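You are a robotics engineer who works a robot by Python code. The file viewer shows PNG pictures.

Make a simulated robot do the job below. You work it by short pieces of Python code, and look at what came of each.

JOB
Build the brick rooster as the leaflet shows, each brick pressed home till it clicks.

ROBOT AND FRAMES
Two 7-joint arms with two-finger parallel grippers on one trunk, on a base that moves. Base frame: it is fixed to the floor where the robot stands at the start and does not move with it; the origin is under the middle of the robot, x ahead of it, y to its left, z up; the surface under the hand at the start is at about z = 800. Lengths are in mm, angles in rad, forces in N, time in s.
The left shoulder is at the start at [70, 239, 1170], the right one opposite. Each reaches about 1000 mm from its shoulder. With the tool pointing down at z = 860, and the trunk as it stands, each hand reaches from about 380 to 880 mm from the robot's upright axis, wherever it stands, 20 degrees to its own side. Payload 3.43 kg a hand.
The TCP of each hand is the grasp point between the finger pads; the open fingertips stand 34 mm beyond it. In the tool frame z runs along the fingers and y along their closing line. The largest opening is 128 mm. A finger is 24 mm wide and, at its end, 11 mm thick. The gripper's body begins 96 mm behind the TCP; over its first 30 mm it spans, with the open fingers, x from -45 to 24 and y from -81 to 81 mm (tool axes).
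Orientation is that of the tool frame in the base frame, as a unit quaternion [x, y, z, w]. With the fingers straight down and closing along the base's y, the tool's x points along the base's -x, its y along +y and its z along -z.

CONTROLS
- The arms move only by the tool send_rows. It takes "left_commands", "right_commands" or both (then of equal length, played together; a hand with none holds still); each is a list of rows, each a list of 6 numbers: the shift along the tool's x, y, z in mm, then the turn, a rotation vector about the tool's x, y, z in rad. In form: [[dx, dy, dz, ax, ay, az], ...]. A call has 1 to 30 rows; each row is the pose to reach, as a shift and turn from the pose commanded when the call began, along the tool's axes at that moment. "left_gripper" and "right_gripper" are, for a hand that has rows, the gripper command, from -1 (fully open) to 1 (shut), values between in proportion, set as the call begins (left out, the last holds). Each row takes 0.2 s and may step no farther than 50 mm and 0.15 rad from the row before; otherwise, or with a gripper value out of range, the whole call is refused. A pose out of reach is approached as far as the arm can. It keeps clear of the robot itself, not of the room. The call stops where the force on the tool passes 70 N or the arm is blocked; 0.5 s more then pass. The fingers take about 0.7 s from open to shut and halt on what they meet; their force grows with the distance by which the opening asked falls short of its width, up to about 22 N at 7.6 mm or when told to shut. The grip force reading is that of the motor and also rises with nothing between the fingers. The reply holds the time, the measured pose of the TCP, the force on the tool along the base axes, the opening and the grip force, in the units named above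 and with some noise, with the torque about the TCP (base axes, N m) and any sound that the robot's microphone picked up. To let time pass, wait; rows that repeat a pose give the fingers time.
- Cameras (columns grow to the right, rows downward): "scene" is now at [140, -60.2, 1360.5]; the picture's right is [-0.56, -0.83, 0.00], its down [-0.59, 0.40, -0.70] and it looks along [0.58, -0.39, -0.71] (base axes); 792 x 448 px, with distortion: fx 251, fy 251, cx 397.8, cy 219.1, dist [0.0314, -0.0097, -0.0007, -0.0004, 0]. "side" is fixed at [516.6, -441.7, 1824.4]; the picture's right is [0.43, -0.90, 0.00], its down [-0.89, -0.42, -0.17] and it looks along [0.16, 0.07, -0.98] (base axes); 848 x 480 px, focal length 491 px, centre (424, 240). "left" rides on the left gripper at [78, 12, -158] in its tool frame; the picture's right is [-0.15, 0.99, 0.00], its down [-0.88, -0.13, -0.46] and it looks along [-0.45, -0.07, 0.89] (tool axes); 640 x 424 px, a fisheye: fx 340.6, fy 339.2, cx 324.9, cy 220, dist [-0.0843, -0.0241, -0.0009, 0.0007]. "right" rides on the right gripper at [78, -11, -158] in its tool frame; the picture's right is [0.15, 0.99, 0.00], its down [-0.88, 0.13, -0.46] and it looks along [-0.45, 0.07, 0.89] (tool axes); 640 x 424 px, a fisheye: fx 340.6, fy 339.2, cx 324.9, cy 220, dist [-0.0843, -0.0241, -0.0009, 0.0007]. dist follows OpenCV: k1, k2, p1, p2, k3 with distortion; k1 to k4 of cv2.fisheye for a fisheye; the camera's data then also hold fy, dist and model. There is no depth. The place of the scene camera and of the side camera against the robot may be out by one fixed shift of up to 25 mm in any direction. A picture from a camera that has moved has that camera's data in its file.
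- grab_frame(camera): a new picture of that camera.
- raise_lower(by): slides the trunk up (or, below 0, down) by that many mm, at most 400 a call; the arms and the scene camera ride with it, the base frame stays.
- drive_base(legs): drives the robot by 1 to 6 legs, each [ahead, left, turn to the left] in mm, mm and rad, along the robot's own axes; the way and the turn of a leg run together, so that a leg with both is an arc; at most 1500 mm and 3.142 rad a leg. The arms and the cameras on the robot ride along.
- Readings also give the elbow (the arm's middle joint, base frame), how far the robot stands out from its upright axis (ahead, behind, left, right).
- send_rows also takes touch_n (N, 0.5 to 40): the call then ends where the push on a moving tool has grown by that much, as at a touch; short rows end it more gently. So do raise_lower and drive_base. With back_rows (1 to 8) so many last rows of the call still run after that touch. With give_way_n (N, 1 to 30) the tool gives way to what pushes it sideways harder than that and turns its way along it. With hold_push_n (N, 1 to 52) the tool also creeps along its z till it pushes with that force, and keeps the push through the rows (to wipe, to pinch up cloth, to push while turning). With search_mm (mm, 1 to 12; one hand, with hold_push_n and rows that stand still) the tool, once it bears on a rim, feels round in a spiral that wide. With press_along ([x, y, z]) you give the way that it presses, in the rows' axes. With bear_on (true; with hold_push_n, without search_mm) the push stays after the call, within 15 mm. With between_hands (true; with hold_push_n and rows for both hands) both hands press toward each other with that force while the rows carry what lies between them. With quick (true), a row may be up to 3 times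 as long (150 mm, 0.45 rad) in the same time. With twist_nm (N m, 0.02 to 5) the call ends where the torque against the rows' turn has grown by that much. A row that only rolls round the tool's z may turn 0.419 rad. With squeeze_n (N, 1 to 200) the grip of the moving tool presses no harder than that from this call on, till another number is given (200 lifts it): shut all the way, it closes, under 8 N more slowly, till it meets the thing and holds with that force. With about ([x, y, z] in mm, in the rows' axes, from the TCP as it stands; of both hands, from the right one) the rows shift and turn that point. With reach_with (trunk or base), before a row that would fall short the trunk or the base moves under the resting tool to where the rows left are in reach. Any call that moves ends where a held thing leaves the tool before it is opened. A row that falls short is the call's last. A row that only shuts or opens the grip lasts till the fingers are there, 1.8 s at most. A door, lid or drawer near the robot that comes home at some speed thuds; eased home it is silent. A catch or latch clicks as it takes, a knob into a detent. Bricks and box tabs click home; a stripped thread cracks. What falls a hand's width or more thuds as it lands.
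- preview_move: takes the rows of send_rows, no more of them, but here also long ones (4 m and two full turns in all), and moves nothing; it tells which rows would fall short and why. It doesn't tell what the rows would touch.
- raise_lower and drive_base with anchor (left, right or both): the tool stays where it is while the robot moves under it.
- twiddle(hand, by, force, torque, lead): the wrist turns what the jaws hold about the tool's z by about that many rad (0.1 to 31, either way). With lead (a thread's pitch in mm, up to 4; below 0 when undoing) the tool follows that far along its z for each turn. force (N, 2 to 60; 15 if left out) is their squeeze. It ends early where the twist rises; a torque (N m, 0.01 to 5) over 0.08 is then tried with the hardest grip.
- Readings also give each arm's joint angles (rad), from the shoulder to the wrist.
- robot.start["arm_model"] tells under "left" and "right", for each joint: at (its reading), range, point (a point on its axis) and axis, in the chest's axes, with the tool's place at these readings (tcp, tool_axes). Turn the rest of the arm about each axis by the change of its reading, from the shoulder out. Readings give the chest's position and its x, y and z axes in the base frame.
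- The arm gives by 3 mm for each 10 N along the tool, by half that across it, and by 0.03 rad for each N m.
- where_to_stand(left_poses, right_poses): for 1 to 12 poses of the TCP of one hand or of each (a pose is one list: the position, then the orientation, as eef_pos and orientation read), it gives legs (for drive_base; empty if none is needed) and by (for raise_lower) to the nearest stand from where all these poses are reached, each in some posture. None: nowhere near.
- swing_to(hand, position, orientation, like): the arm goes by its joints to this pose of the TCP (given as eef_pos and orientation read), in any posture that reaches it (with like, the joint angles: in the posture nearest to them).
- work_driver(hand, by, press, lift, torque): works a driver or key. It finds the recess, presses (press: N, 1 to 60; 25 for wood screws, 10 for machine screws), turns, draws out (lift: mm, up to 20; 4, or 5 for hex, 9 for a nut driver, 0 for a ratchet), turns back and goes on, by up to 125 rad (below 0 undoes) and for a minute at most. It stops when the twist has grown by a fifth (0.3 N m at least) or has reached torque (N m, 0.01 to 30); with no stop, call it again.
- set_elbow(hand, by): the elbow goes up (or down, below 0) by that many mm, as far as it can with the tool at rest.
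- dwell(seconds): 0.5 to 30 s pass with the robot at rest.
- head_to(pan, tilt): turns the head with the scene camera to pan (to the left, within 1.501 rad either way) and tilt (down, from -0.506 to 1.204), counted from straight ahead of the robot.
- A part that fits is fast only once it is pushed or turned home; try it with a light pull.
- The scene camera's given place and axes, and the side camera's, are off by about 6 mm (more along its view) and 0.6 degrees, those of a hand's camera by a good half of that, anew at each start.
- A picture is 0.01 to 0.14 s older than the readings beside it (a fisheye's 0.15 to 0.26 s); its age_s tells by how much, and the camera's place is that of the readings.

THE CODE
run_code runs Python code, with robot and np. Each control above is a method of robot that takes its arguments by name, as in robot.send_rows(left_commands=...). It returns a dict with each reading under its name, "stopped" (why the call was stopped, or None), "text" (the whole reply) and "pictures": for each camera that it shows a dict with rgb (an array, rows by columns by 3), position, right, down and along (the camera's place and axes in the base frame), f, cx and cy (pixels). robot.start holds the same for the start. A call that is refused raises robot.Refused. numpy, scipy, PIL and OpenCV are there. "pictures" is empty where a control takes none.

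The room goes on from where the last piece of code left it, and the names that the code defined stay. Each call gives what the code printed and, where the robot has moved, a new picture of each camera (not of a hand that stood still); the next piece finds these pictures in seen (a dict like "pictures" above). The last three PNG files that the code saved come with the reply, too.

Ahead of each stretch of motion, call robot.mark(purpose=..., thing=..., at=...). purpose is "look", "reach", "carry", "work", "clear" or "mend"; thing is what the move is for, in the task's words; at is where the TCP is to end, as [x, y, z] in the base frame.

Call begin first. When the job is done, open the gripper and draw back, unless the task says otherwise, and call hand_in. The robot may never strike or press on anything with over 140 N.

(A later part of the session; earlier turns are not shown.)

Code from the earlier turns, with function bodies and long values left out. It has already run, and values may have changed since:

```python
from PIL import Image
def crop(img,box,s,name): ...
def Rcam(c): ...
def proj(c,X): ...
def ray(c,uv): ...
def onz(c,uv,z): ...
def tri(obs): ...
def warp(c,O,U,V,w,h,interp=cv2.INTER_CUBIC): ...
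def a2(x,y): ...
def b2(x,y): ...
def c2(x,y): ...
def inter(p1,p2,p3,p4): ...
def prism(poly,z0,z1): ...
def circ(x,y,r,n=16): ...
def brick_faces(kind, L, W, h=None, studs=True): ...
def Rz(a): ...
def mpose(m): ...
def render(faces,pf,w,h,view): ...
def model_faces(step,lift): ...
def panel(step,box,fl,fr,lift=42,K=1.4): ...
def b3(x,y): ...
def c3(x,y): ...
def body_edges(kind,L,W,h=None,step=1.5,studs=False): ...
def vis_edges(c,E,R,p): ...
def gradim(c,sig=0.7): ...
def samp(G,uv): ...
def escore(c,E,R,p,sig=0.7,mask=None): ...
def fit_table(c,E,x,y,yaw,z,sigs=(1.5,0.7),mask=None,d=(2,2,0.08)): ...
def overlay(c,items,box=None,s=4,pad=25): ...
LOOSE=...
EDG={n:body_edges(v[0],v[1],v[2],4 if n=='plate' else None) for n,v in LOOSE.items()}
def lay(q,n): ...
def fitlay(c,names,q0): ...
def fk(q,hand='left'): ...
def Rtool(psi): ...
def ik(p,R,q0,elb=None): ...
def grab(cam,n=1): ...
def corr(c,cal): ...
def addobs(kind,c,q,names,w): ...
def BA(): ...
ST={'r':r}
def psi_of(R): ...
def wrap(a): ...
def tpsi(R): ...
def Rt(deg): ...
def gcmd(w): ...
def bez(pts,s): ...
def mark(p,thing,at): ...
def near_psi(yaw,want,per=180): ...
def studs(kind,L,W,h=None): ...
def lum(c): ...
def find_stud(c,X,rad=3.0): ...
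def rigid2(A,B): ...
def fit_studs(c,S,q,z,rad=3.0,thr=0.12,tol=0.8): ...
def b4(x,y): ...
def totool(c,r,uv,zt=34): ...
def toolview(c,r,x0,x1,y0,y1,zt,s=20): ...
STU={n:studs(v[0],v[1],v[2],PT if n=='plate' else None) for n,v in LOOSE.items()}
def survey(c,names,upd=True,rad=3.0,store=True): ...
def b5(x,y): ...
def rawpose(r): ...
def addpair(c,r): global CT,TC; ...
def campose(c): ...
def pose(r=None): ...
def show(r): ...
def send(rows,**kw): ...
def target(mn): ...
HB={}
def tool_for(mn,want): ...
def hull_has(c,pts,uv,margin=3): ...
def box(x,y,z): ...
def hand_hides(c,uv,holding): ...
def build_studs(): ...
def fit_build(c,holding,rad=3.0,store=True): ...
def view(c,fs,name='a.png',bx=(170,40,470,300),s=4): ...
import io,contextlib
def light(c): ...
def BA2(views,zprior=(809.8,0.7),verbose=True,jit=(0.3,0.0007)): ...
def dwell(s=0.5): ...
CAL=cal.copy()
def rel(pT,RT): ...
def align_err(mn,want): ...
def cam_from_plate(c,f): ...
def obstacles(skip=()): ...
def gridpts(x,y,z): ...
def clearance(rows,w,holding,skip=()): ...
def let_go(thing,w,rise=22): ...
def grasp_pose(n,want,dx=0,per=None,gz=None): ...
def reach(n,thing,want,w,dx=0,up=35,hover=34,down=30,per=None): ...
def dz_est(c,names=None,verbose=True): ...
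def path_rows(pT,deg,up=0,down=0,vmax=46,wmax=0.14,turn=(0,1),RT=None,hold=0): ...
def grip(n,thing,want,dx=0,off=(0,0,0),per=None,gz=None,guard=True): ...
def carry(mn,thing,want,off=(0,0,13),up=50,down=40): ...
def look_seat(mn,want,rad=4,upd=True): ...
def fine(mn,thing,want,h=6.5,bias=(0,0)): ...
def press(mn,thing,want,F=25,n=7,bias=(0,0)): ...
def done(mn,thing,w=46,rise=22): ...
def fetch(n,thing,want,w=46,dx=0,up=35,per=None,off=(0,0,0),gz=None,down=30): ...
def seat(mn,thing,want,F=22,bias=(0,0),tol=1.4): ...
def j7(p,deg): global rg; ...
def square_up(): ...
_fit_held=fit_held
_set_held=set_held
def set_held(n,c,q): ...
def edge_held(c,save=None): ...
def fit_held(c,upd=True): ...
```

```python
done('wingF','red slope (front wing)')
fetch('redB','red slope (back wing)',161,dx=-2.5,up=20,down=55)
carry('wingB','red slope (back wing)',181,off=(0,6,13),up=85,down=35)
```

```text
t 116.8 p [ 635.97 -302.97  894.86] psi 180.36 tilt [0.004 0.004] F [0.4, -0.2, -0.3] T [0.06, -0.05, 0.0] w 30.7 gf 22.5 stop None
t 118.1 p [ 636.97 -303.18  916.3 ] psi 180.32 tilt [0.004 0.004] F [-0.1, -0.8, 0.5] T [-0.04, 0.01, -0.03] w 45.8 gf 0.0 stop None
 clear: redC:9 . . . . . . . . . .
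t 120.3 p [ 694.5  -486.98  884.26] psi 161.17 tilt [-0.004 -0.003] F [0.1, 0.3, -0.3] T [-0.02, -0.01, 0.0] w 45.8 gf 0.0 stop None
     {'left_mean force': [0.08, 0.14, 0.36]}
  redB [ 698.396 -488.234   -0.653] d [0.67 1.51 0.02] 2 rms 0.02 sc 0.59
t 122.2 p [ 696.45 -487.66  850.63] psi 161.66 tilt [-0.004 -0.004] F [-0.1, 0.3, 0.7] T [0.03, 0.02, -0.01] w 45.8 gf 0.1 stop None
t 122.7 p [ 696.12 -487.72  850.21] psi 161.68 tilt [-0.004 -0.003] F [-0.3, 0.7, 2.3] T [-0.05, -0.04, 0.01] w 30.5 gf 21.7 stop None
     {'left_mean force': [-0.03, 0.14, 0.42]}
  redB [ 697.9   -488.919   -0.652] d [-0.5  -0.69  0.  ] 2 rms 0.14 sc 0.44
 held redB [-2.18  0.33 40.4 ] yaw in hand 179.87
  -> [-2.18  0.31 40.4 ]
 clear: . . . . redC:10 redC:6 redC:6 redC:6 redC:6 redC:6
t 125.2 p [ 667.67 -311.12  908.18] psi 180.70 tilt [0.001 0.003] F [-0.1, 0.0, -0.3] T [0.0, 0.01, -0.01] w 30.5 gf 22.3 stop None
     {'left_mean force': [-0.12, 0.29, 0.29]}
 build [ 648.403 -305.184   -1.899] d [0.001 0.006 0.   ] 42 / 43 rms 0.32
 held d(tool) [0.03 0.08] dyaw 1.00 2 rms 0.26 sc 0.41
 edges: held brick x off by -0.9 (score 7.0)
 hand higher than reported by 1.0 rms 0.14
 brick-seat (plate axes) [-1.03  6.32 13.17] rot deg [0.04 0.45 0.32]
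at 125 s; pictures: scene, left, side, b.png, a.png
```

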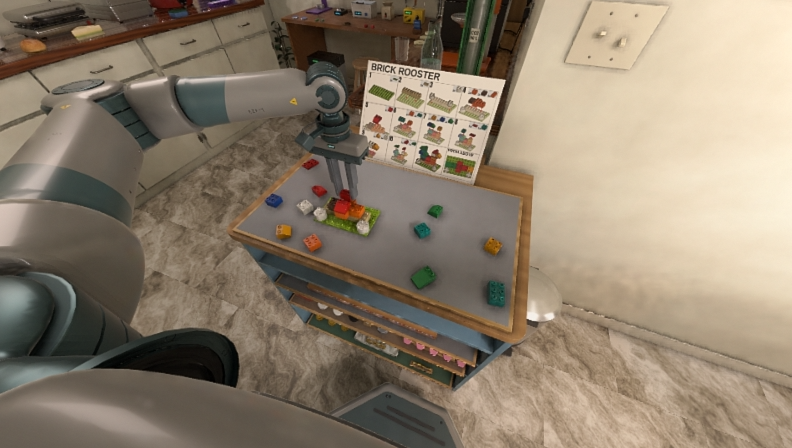

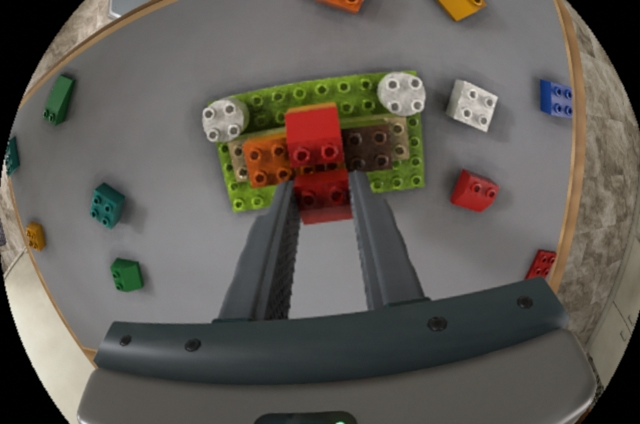

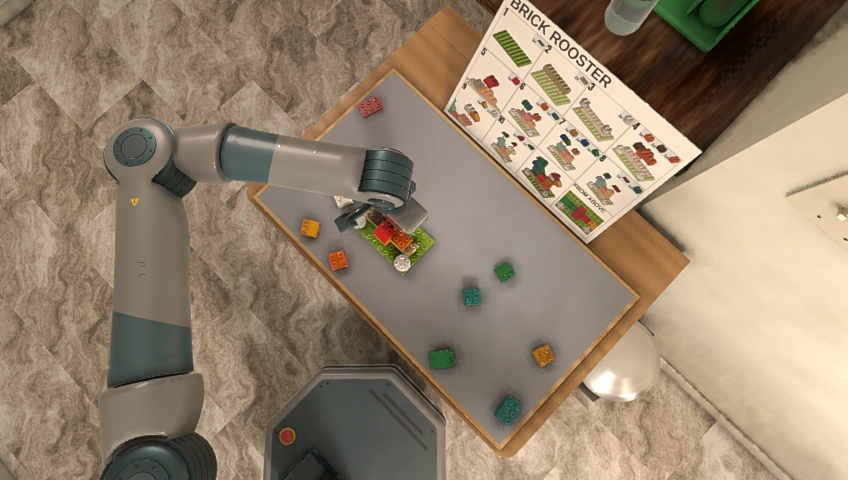

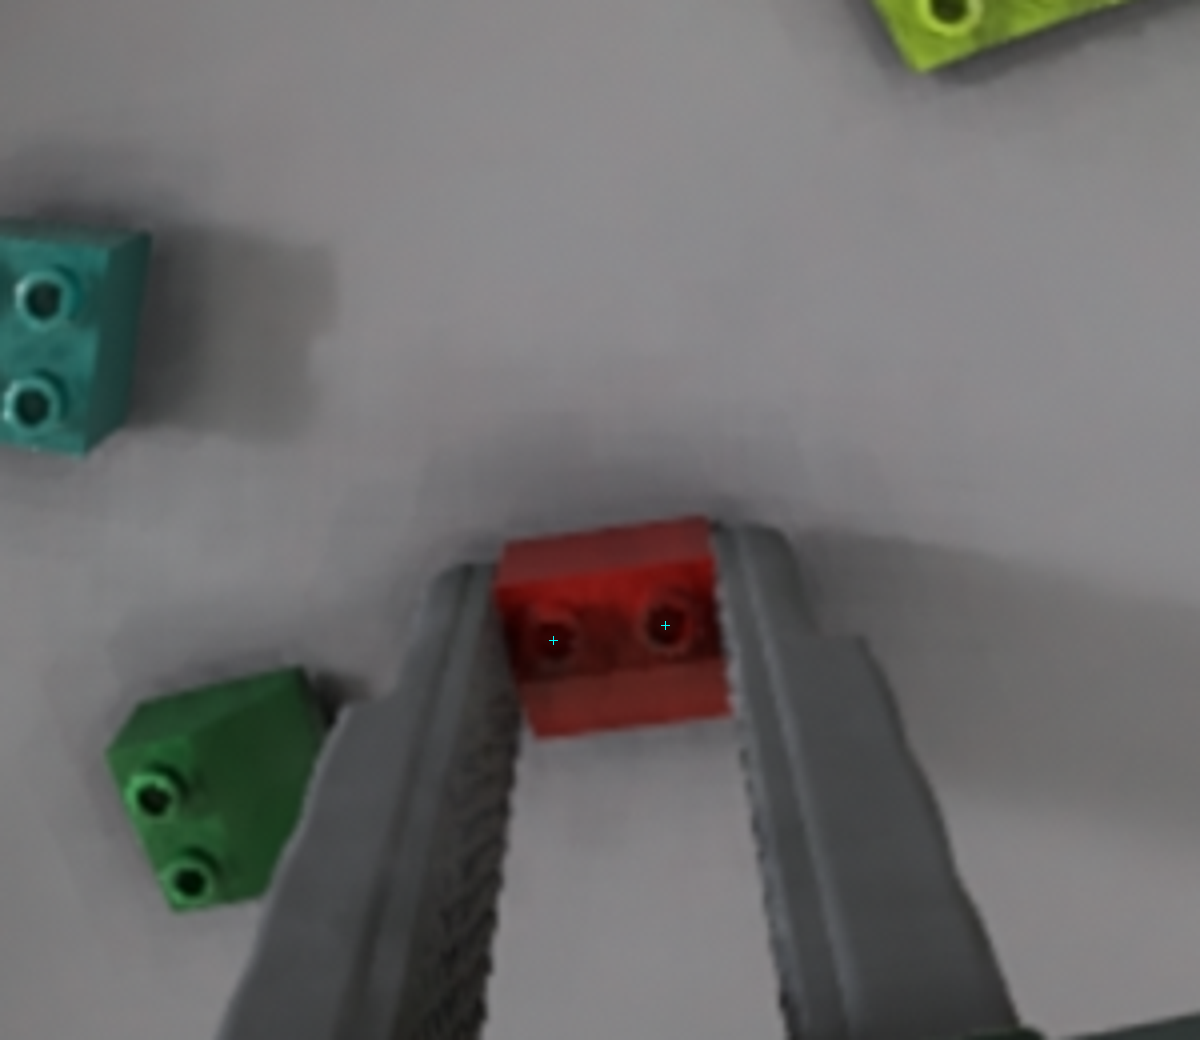

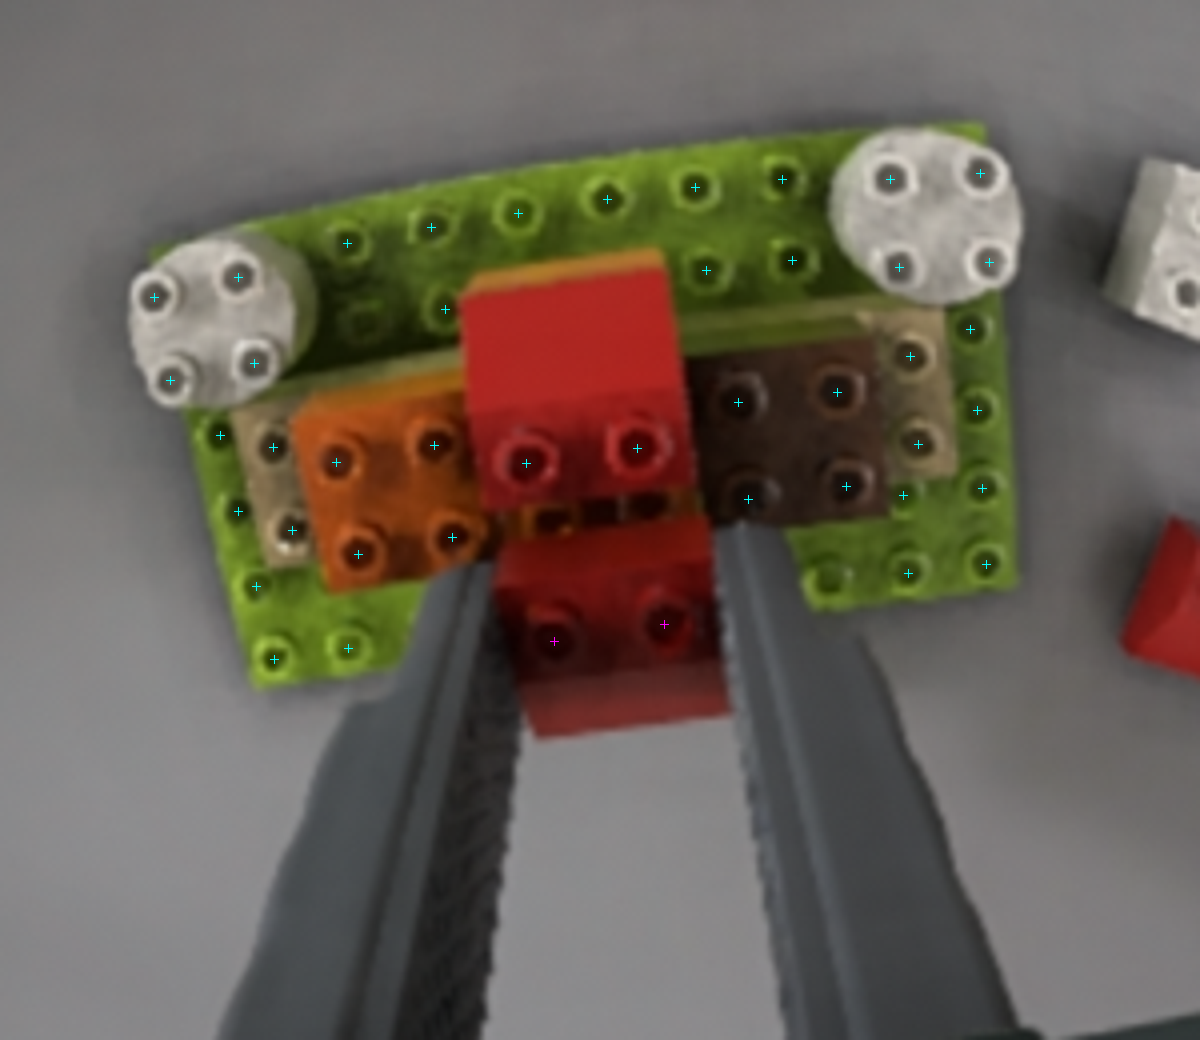

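```python
ok=seat('wingB','red slope (back wing)',181,F=21)
```

```text
t 126.3 p [ 661.59 -310.86  902.65] psi 180.12 tilt [ 0.001 -0.006] F [-0.2, 0.8, -0.2] T [-0.01, 0.01, -0.02] w 30.5 gf 22.3 stop None
     {'left_mean force': [-0.09, -0.19, 0.11]}
 build [ 649.09  -306.722   -1.899] d [0.006 0.012 0.   ] 38 / 38 rms 0.23
 held d(tool) [0.06 0.15] dyaw 1.54 2 rms 0.23 sc 0.41
 edges: held brick x off by -1.0 (score 6.4)
 hand higher than reported by 0.0 rms 0.16
 brick-seat (plate axes) [-0.19 -0.51  7.65] rot deg [ 0.25 -0.04 -0.25]
t 127.9 p [ 661.25 -309.91  894.12] psi 180.32 tilt [ 0.004 -0.003] F [-1.2, 1.8, 20.7] T [0.04, 0.08, 0.03] w 30.5 gf 21.8 stop None
     {'left_mean force': [-1.03, 1.31, 16.18], 'heard': 'click'}
 build [ 648.244 -305.172   -1.9  ] d [-0.     0.003  0.   ] 36 / 37 rms 0.39
 held d(tool) [-0.05  0.04] dyaw 1.12 2 rms 0.17 sc 0.39
 edges: held brick x off by -1.3 (score 6.1)
 hand higher than reported by 1.0 rms 0.15
 brick-seat (plate axes) [ 0.03  0.22 -0.88] rot deg [0.34 0.19 0.01]
CLICK dz -0.9
at 128 s; pictures: scene, left, side, a.png
```

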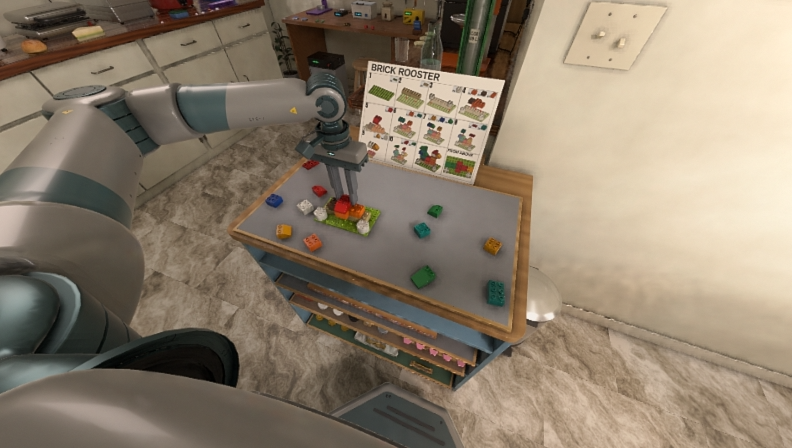

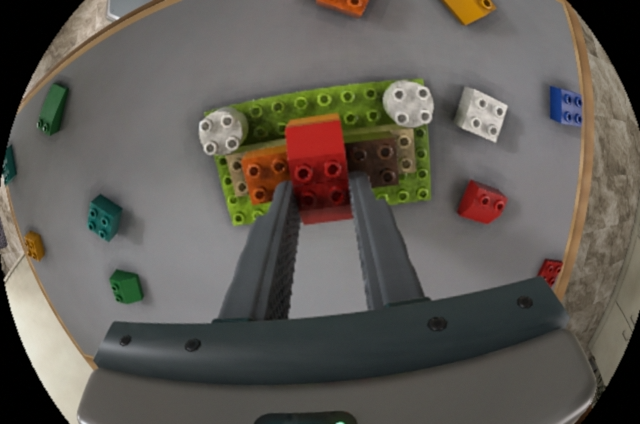

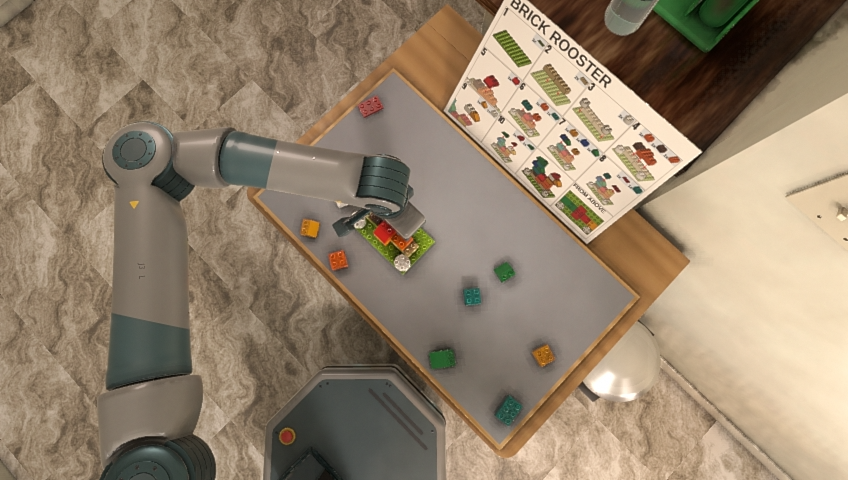

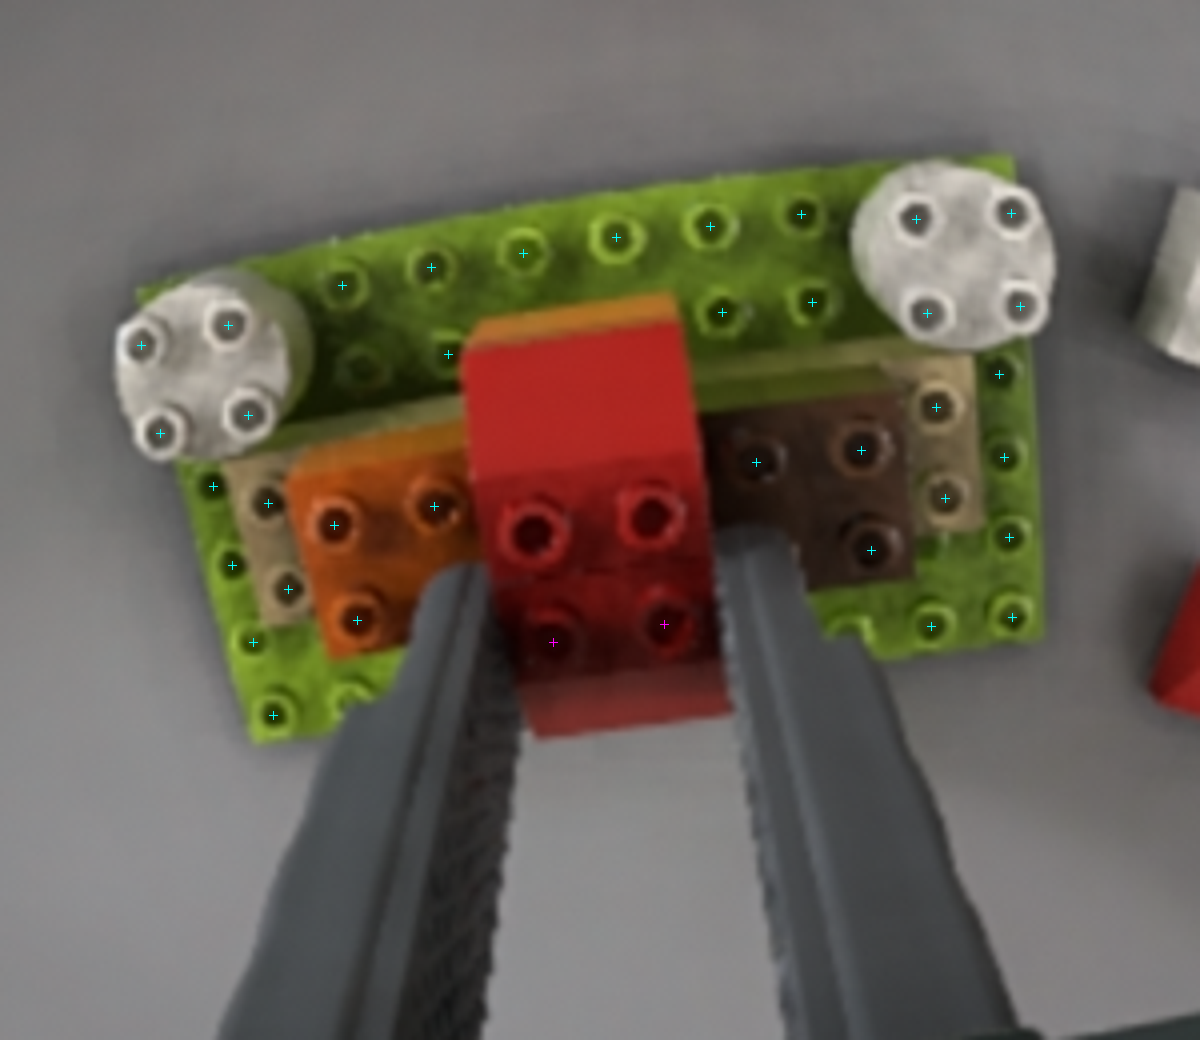

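```python
done('wingB','red slope (back wing)')
fetch('teal23','teal 2x3 brick',187,w=42,dx=-7,up=25,down=65)
carry('teal23','teal 2x3 brick',272,off=(-5,0,13),up=105,down=60)
```

```text
t 128.5 p [ 661.31 -309.94  894.16] psi 180.30 tilt [ 0.003 -0.003] F [-0.8, -1.0, 4.5] T [0.03, -0.06, 0.08] w 30.5 gf 22.4 stop None
t 130.2 p [ 659.4  -309.31  916.01] psi 180.20 tilt [ 0.001 -0.009] F [-0.1, 0.4, -0.3] T [-0.01, 0.02, -0.01] w 45.5 gf 0.0 stop None
 clear: redC:8 . . . . . . . . . . . . . . .
t 133.5 p [ 421.57 -667.12  886.37] psi 186.74 tilt [-0.001  0.001] F [-0.6, -1.3, 0.2] T [0.0, 0.03, -0.02] w 41.5 gf 0.1 stop None
     {'left_mean force': [0.12, 0.19, 0.34]}
  teal23 [ 426.925 -667.957   -0.215] d [ 1.64 -0.77 -0.  ] 6 rms 0.21 sc 0.47
t 135.5 p [ 418.83 -665.34  848.82] psi 187.19 tilt [-0.002  0.   ] F [-0.3, -0.1, -0.5] T [0.01, 0.0, -0.03] w 41.5 gf 0.1 stop None
t 136.3 p [ 419.61 -666.07  848.85] psi 187.30 tilt [-0.003  0.003] F [-0.1, 1.4, 0.3] T [-0.01, 0.03, 0.0] w 31.1 gf 22.1 stop None
     {'left_mean force': [-0.08, 0.36, 0.28]}
  teal23 [ 426.911 -667.275   -0.208] d [-0.01  0.68  0.01] 6 rms 0.18 sc 0.42
 held teal23 [-7.55  0.23 39.02] yaw in hand -180.00
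  -> [-7.55  0.23 39.02]
 clear: . . . . . . . . . . . redB:10 redB:5 redB:5 redB:5 redB:5 redB:5
t 140.2 p [ 660.63 -270.93  905.97] psi 269.87 tilt [ 0.001 -0.008] F [-0.7, 0.2, 0.1] T [0.01, 0.01, 0.0] w 31.1 gf 21.5 stop None
     {'left_mean force': [-0.1, -0.31, -0.28]}
 build [ 646.885 -307.479   -1.903] d [ 0.011 -0.015 -0.   ] 33 / 33 rms 0.23
 held d(tool) [-0.01  0.13] dyaw -0.11 6 rms 0.16 sc 0.4
 edges: held brick x off by 0.0 (score 7.3)
 hand higher than reported by 0.5 rms 0.15
 brick-seat (plate axes) [-6.31  0.88 12.3 ] rot deg [ 0.35 -0.19 -0.28]
at 140 s; pictures: scene, left, side, b.png, a.png
```

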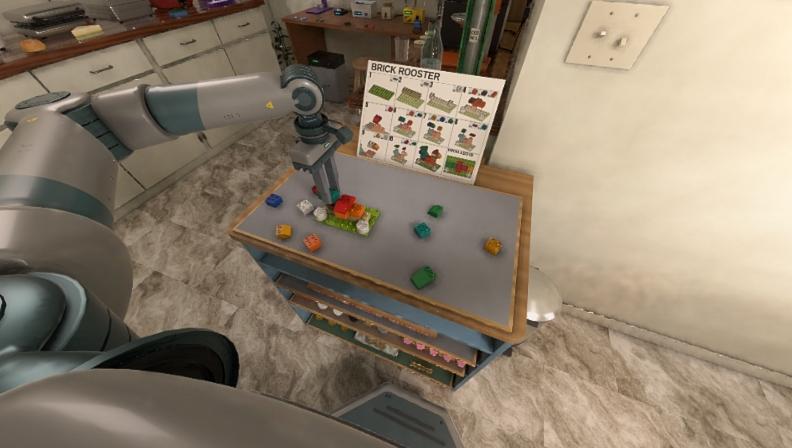

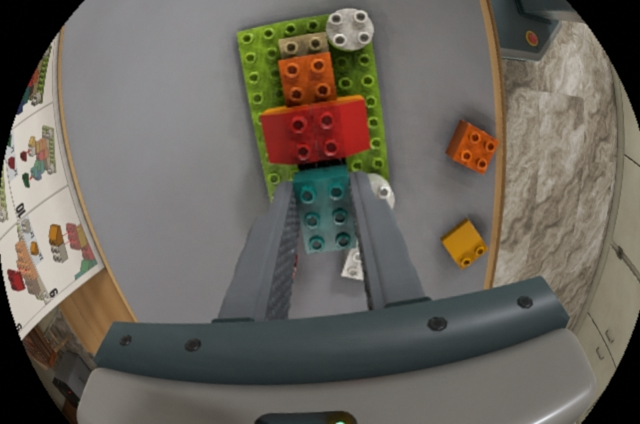

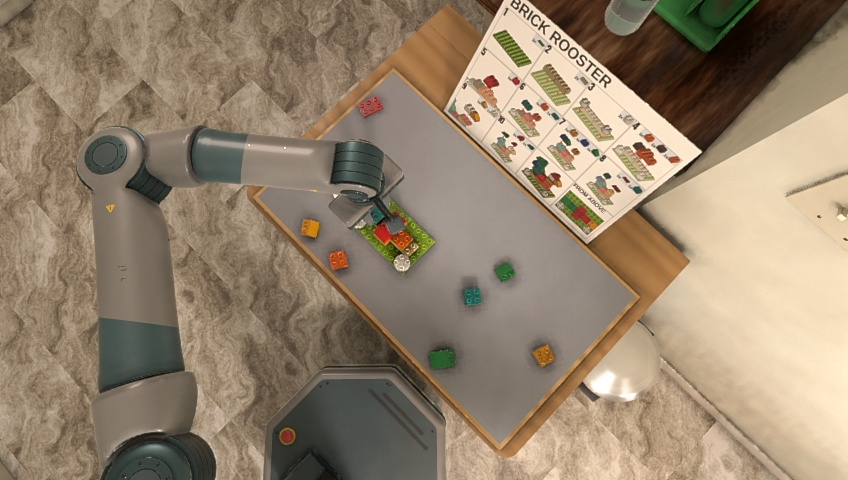

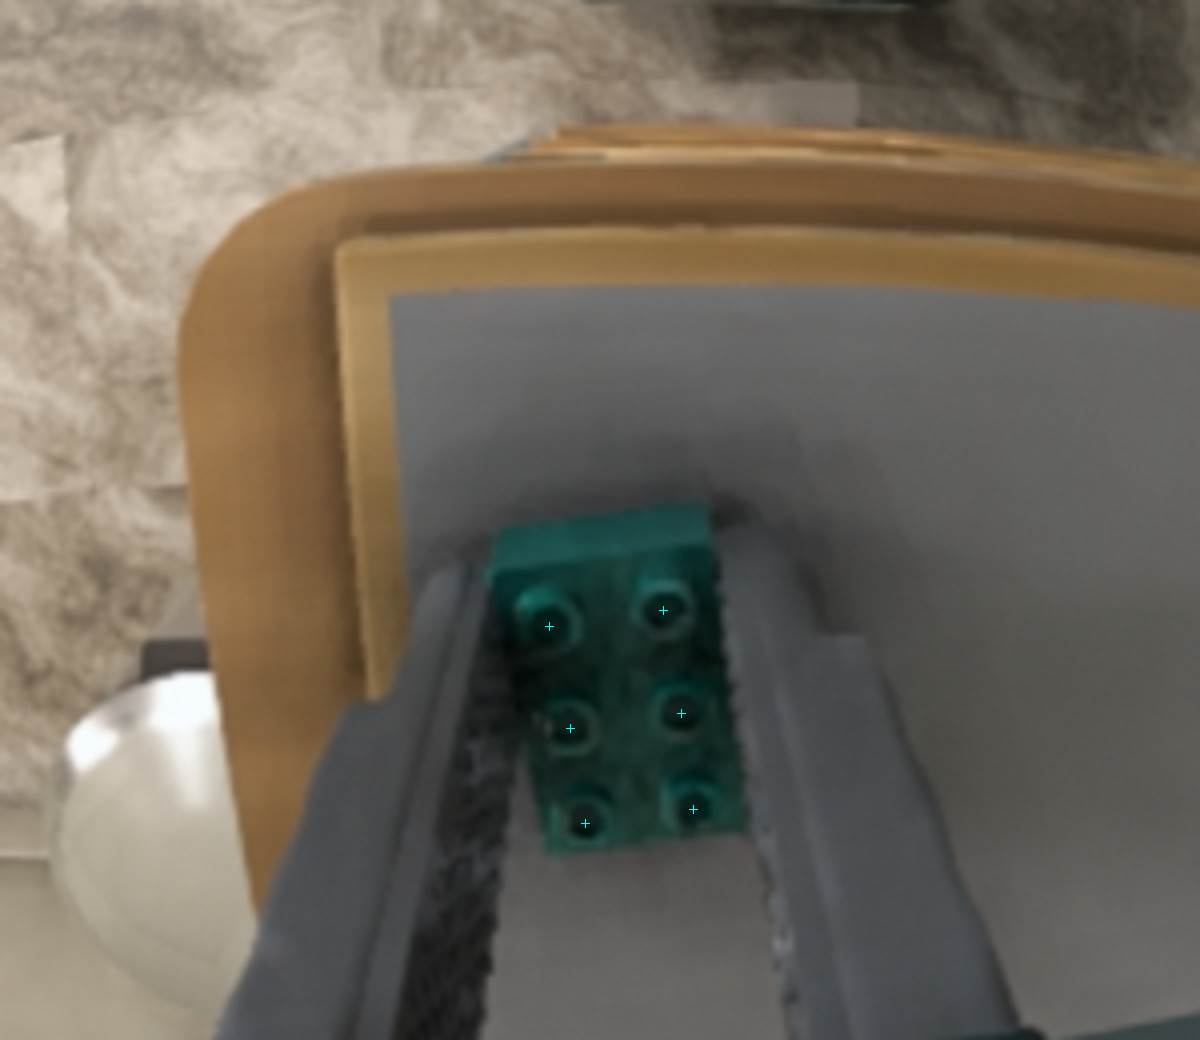

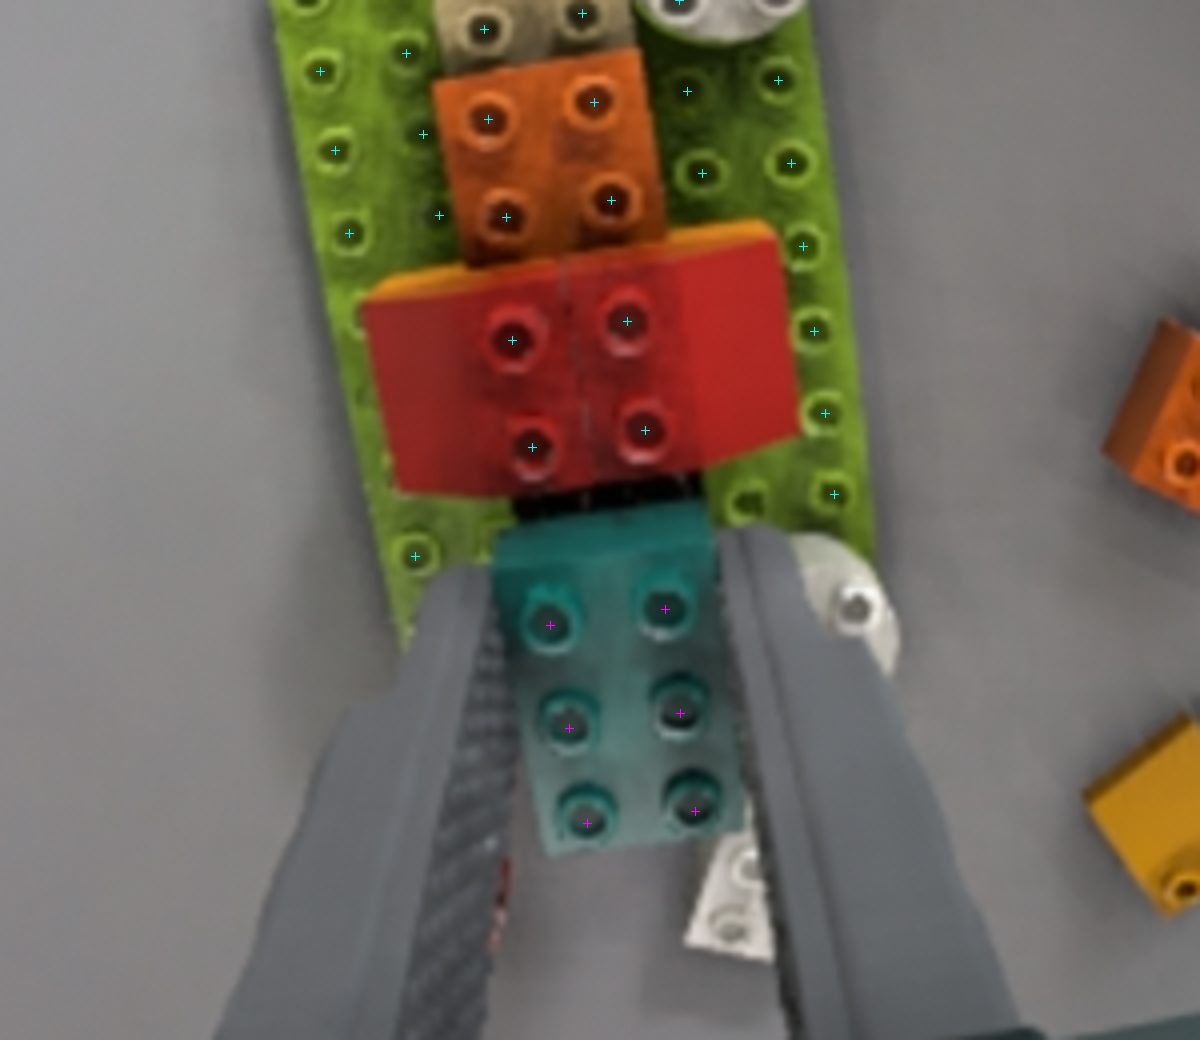

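```python
ok=seat('teal23','teal 2x3 brick',272,F=22,bias=(-0.3,0))
```

```text
t 141.3 p [ 658.93 -274.78  899.5 ] psi 270.35 tilt [-0.01  -0.005] F [1.1, 0.3, 0.0] T [-0.01, -0.01, 0.01] w 31.1 gf 21.9 stop None
     {'left_mean force': [0.18, -0.39, -0.3]}
 build [ 647.724 -305.793   -1.904] d [ 0.022  0.001 -0.   ] 30 / 30 rms 0.27
 held d(tool) [0.   0.01] dyaw -0.19 6 rms 0.17 sc 0.41
 edges: held brick x off by 2.8 (score 7.4)
 hand higher than reported by 1.0 rms 0.14
 brick-seat (plate axes) [-0.21 -0.25  5.83] rot deg [-0.3  -0.23  0.22]
t 142.9 p [ 659.56 -275.23  892.9 ] psi 270.40 tilt [-0.003 -0.006] F [-2.3, 3.1, 23.0] T [0.09, 0.03, 0.01] w 31.1 gf 22.2 stop None
     {'left_mean force': [-0.47, 1.32, 14.07], 'heard': 'click'}
 build [ 648.383 -306.15    -1.901] d [ 0.001  0.002 -0.   ] 30 / 30 rms 0.31
 held d(tool) [-0.04  0.  ] dyaw -0.11 6 rms 0.17 sc 0.42
 edges: held brick x off by -0.1 (score 7.8)
 hand higher than reported by 1.5 rms 0.12
 brick-seat (plate axes) [-0.18  0.12 -0.77] rot deg [ 0.09 -0.14  0.14]
CLICK dz -0.8
at 143 s; pictures: scene, left, side, a.png
```

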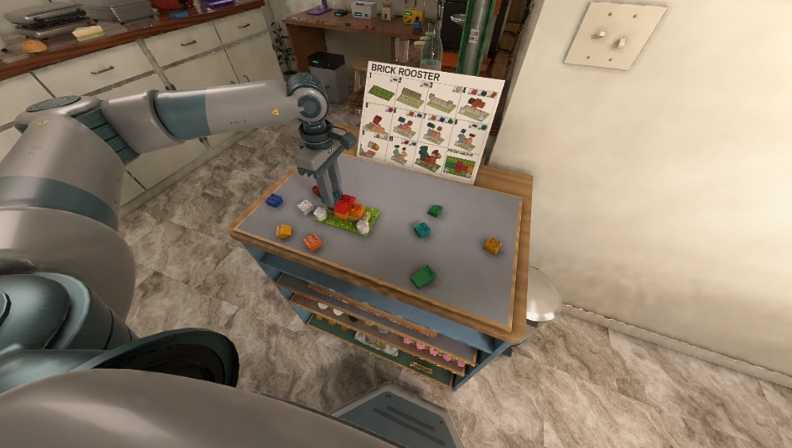

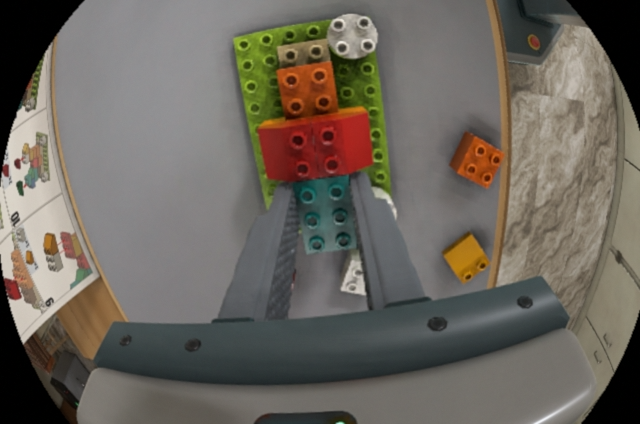

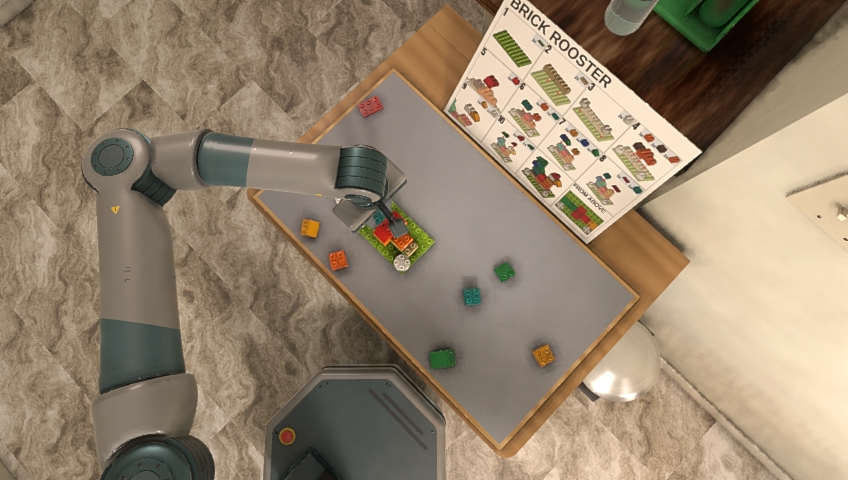

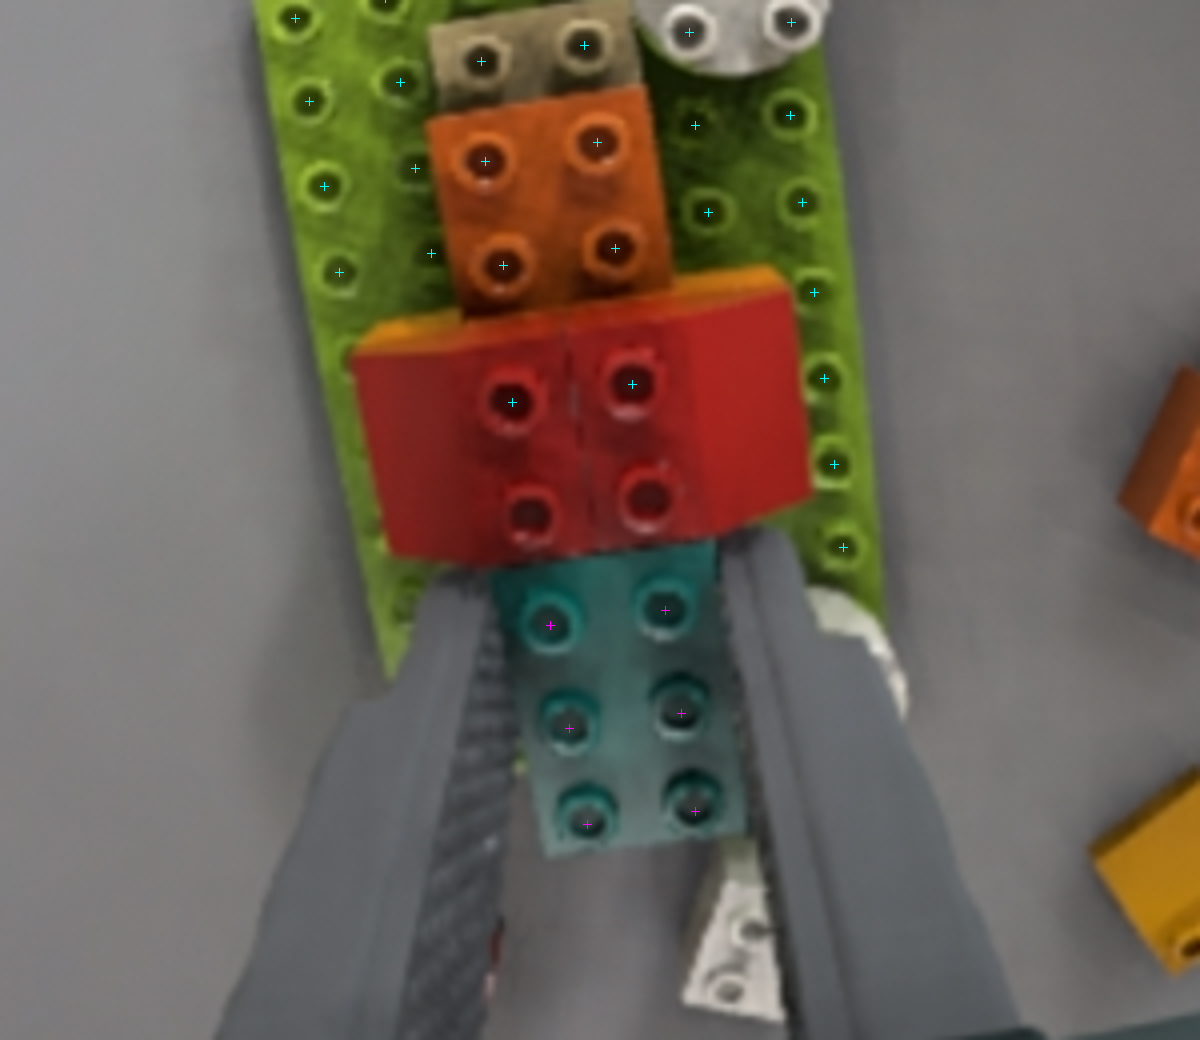

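```python
done('teal23','teal 2x3 brick',w=44)
fetch('orA','second orange 2x2 brick',250,up=22,down=55)
carry('or2','second orange 2x2 brick',272,off=(7,0,13),up=90,down=45)
ok=seat('or2','second orange 2x2 brick',272,bias=(0.1,0))
```

```text
t 143.6 p [ 659.22 -276.99  893.67] psi 270.29 tilt [-0.005 -0.006] F [0.1, -0.4, 1.2] T [-0.02, 0.0, 0.01] w 31.1 gf 21.8 stop None
t 144.7 p [ 658.38 -276.28  914.53] psi 270.38 tilt [-0.006 -0.002] F [-0.5, 0.1, -1.1] T [-0.01, -0.02, 0.03] w 44.0 gf 0.0 stop None
 clear: redB:7 . . . . . . . . . .
t 146.9 p [ 548.5  -231.82  884.99] psi 240.53 tilt [-0.003 -0.002] F [-0.1, -0.1, -0.2] T [0.03, -0.02, 0.02] w 46.0 gf 0.2 stop None
     {'left_mean force': [-0.19, -0.26, -0.08]}
  orA [ 547.449 -234.766   -0.853] d [ 0.58 -0.8  -0.01] 4 rms 0.12 sc 0.41
t 148.9 p [ 545.61 -236.48  849.8 ] psi 240.45 tilt [ 0.004 -0.002] F [-0.6, 0.5, -0.6] T [0.01, -0.04, 0.05] w 46.0 gf 0.1 stop None
t 149.4 p [ 545.34 -236.83  849.95] psi 240.47 tilt [ 0.003 -0.001] F [0.3, 0.2, -0.2] T [-0.01, 0.01, -0.01] w 30.5 gf 21.5 stop None
     {'left_mean force': [-0.06, -0.29, -0.12]}
  orA [ 545.39  -236.667   -0.846] d [-2.06 -1.9   0.01] 4 rms 0.23 sc 0.38
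 held orA [-0.08  0.2  40.15] yaw in hand -90.27
  -> [-0.08  0.2  40.15]
 clear: . . . . redC:10 redC:7 redC:7 redB:7 redB:7 redB:7
t 151.9 p [ 637.19 -342.11  909.72] psi 270.26 tilt [0.002 0.004] F [0.7, 0.0, -0.4] T [0.01, -0.01, 0.02] w 30.5 gf 22.1 stop None
     {'left_mean force': [0.02, 0.21, -0.18]}
 build [ 648.735 -304.852   -1.902] d [ 0.063  0.053 -0.   ] 20 / 23 rms 0.45
 held d(tool) [-0.02  0.3 ] dyaw -0.31 4 rms 0.21 sc 0.49
 edges: held brick x off by -0.4 (score 7.8)
 hand higher than reported by -1.5 rms 0.15
 brick-seat (plate axes) [ 6.7   0.73 14.97] rot deg [-0.13  0.16  0.05]
t 153.0 p [ 638.42 -337.    900.  ] psi 270.17 tilt [0.001 0.003] F [-0.7, -0.3, -0.1] T [-0.01, 0.0, -0.02] w 30.5 gf 21.9 stop None
     {'left_mean force': [-0.26, 0.15, -0.13]}
 build [ 648.485 -306.716   -1.902] d [-0.002  0.    -0.   ] 22 / 23 rms 0.34
 held d(tool) [-0.02 -0.01] dyaw -0.30 4 rms 0.19 sc 0.48
 edges: held brick x off by -0.4 (score 11.0)
 hand higher than reported by -0.5 rms 0.21
 brick-seat (plate axes) [-0.33 -0.14  5.25] rot deg [-0.14  0.07 -0.03]
t 154.6 p [ 637.17 -335.88  893.45] psi 270.27 tilt [0.005 0.004] F [-2.8, 3.3, 22.8] T [0.09, 0.1, 0.01] w 30.5 gf 21.9 stop None
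     {'left_mean force': [-1.41, 2.34, 17.27], 'heard': 'click'}
 build [ 647.126 -305.686   -1.904] d [-0.032  0.025  0.   ] 21 / 23 rms 0.22
 held d(tool) [-0.05  0.01] dyaw -0.38 4 rms 0.22 sc 0.49
 edges: held brick x off by 0.0 (score 6.0)
 hand higher than reported by 0.0 rms 0.16
 brick-seat (plate axes) [-0.55  0.09 -1.3 ] rot deg [0.03 0.22 0.14]
CLICK dz -1.3
at 155 s; pictures: scene, left, side, b.png, a.png
```

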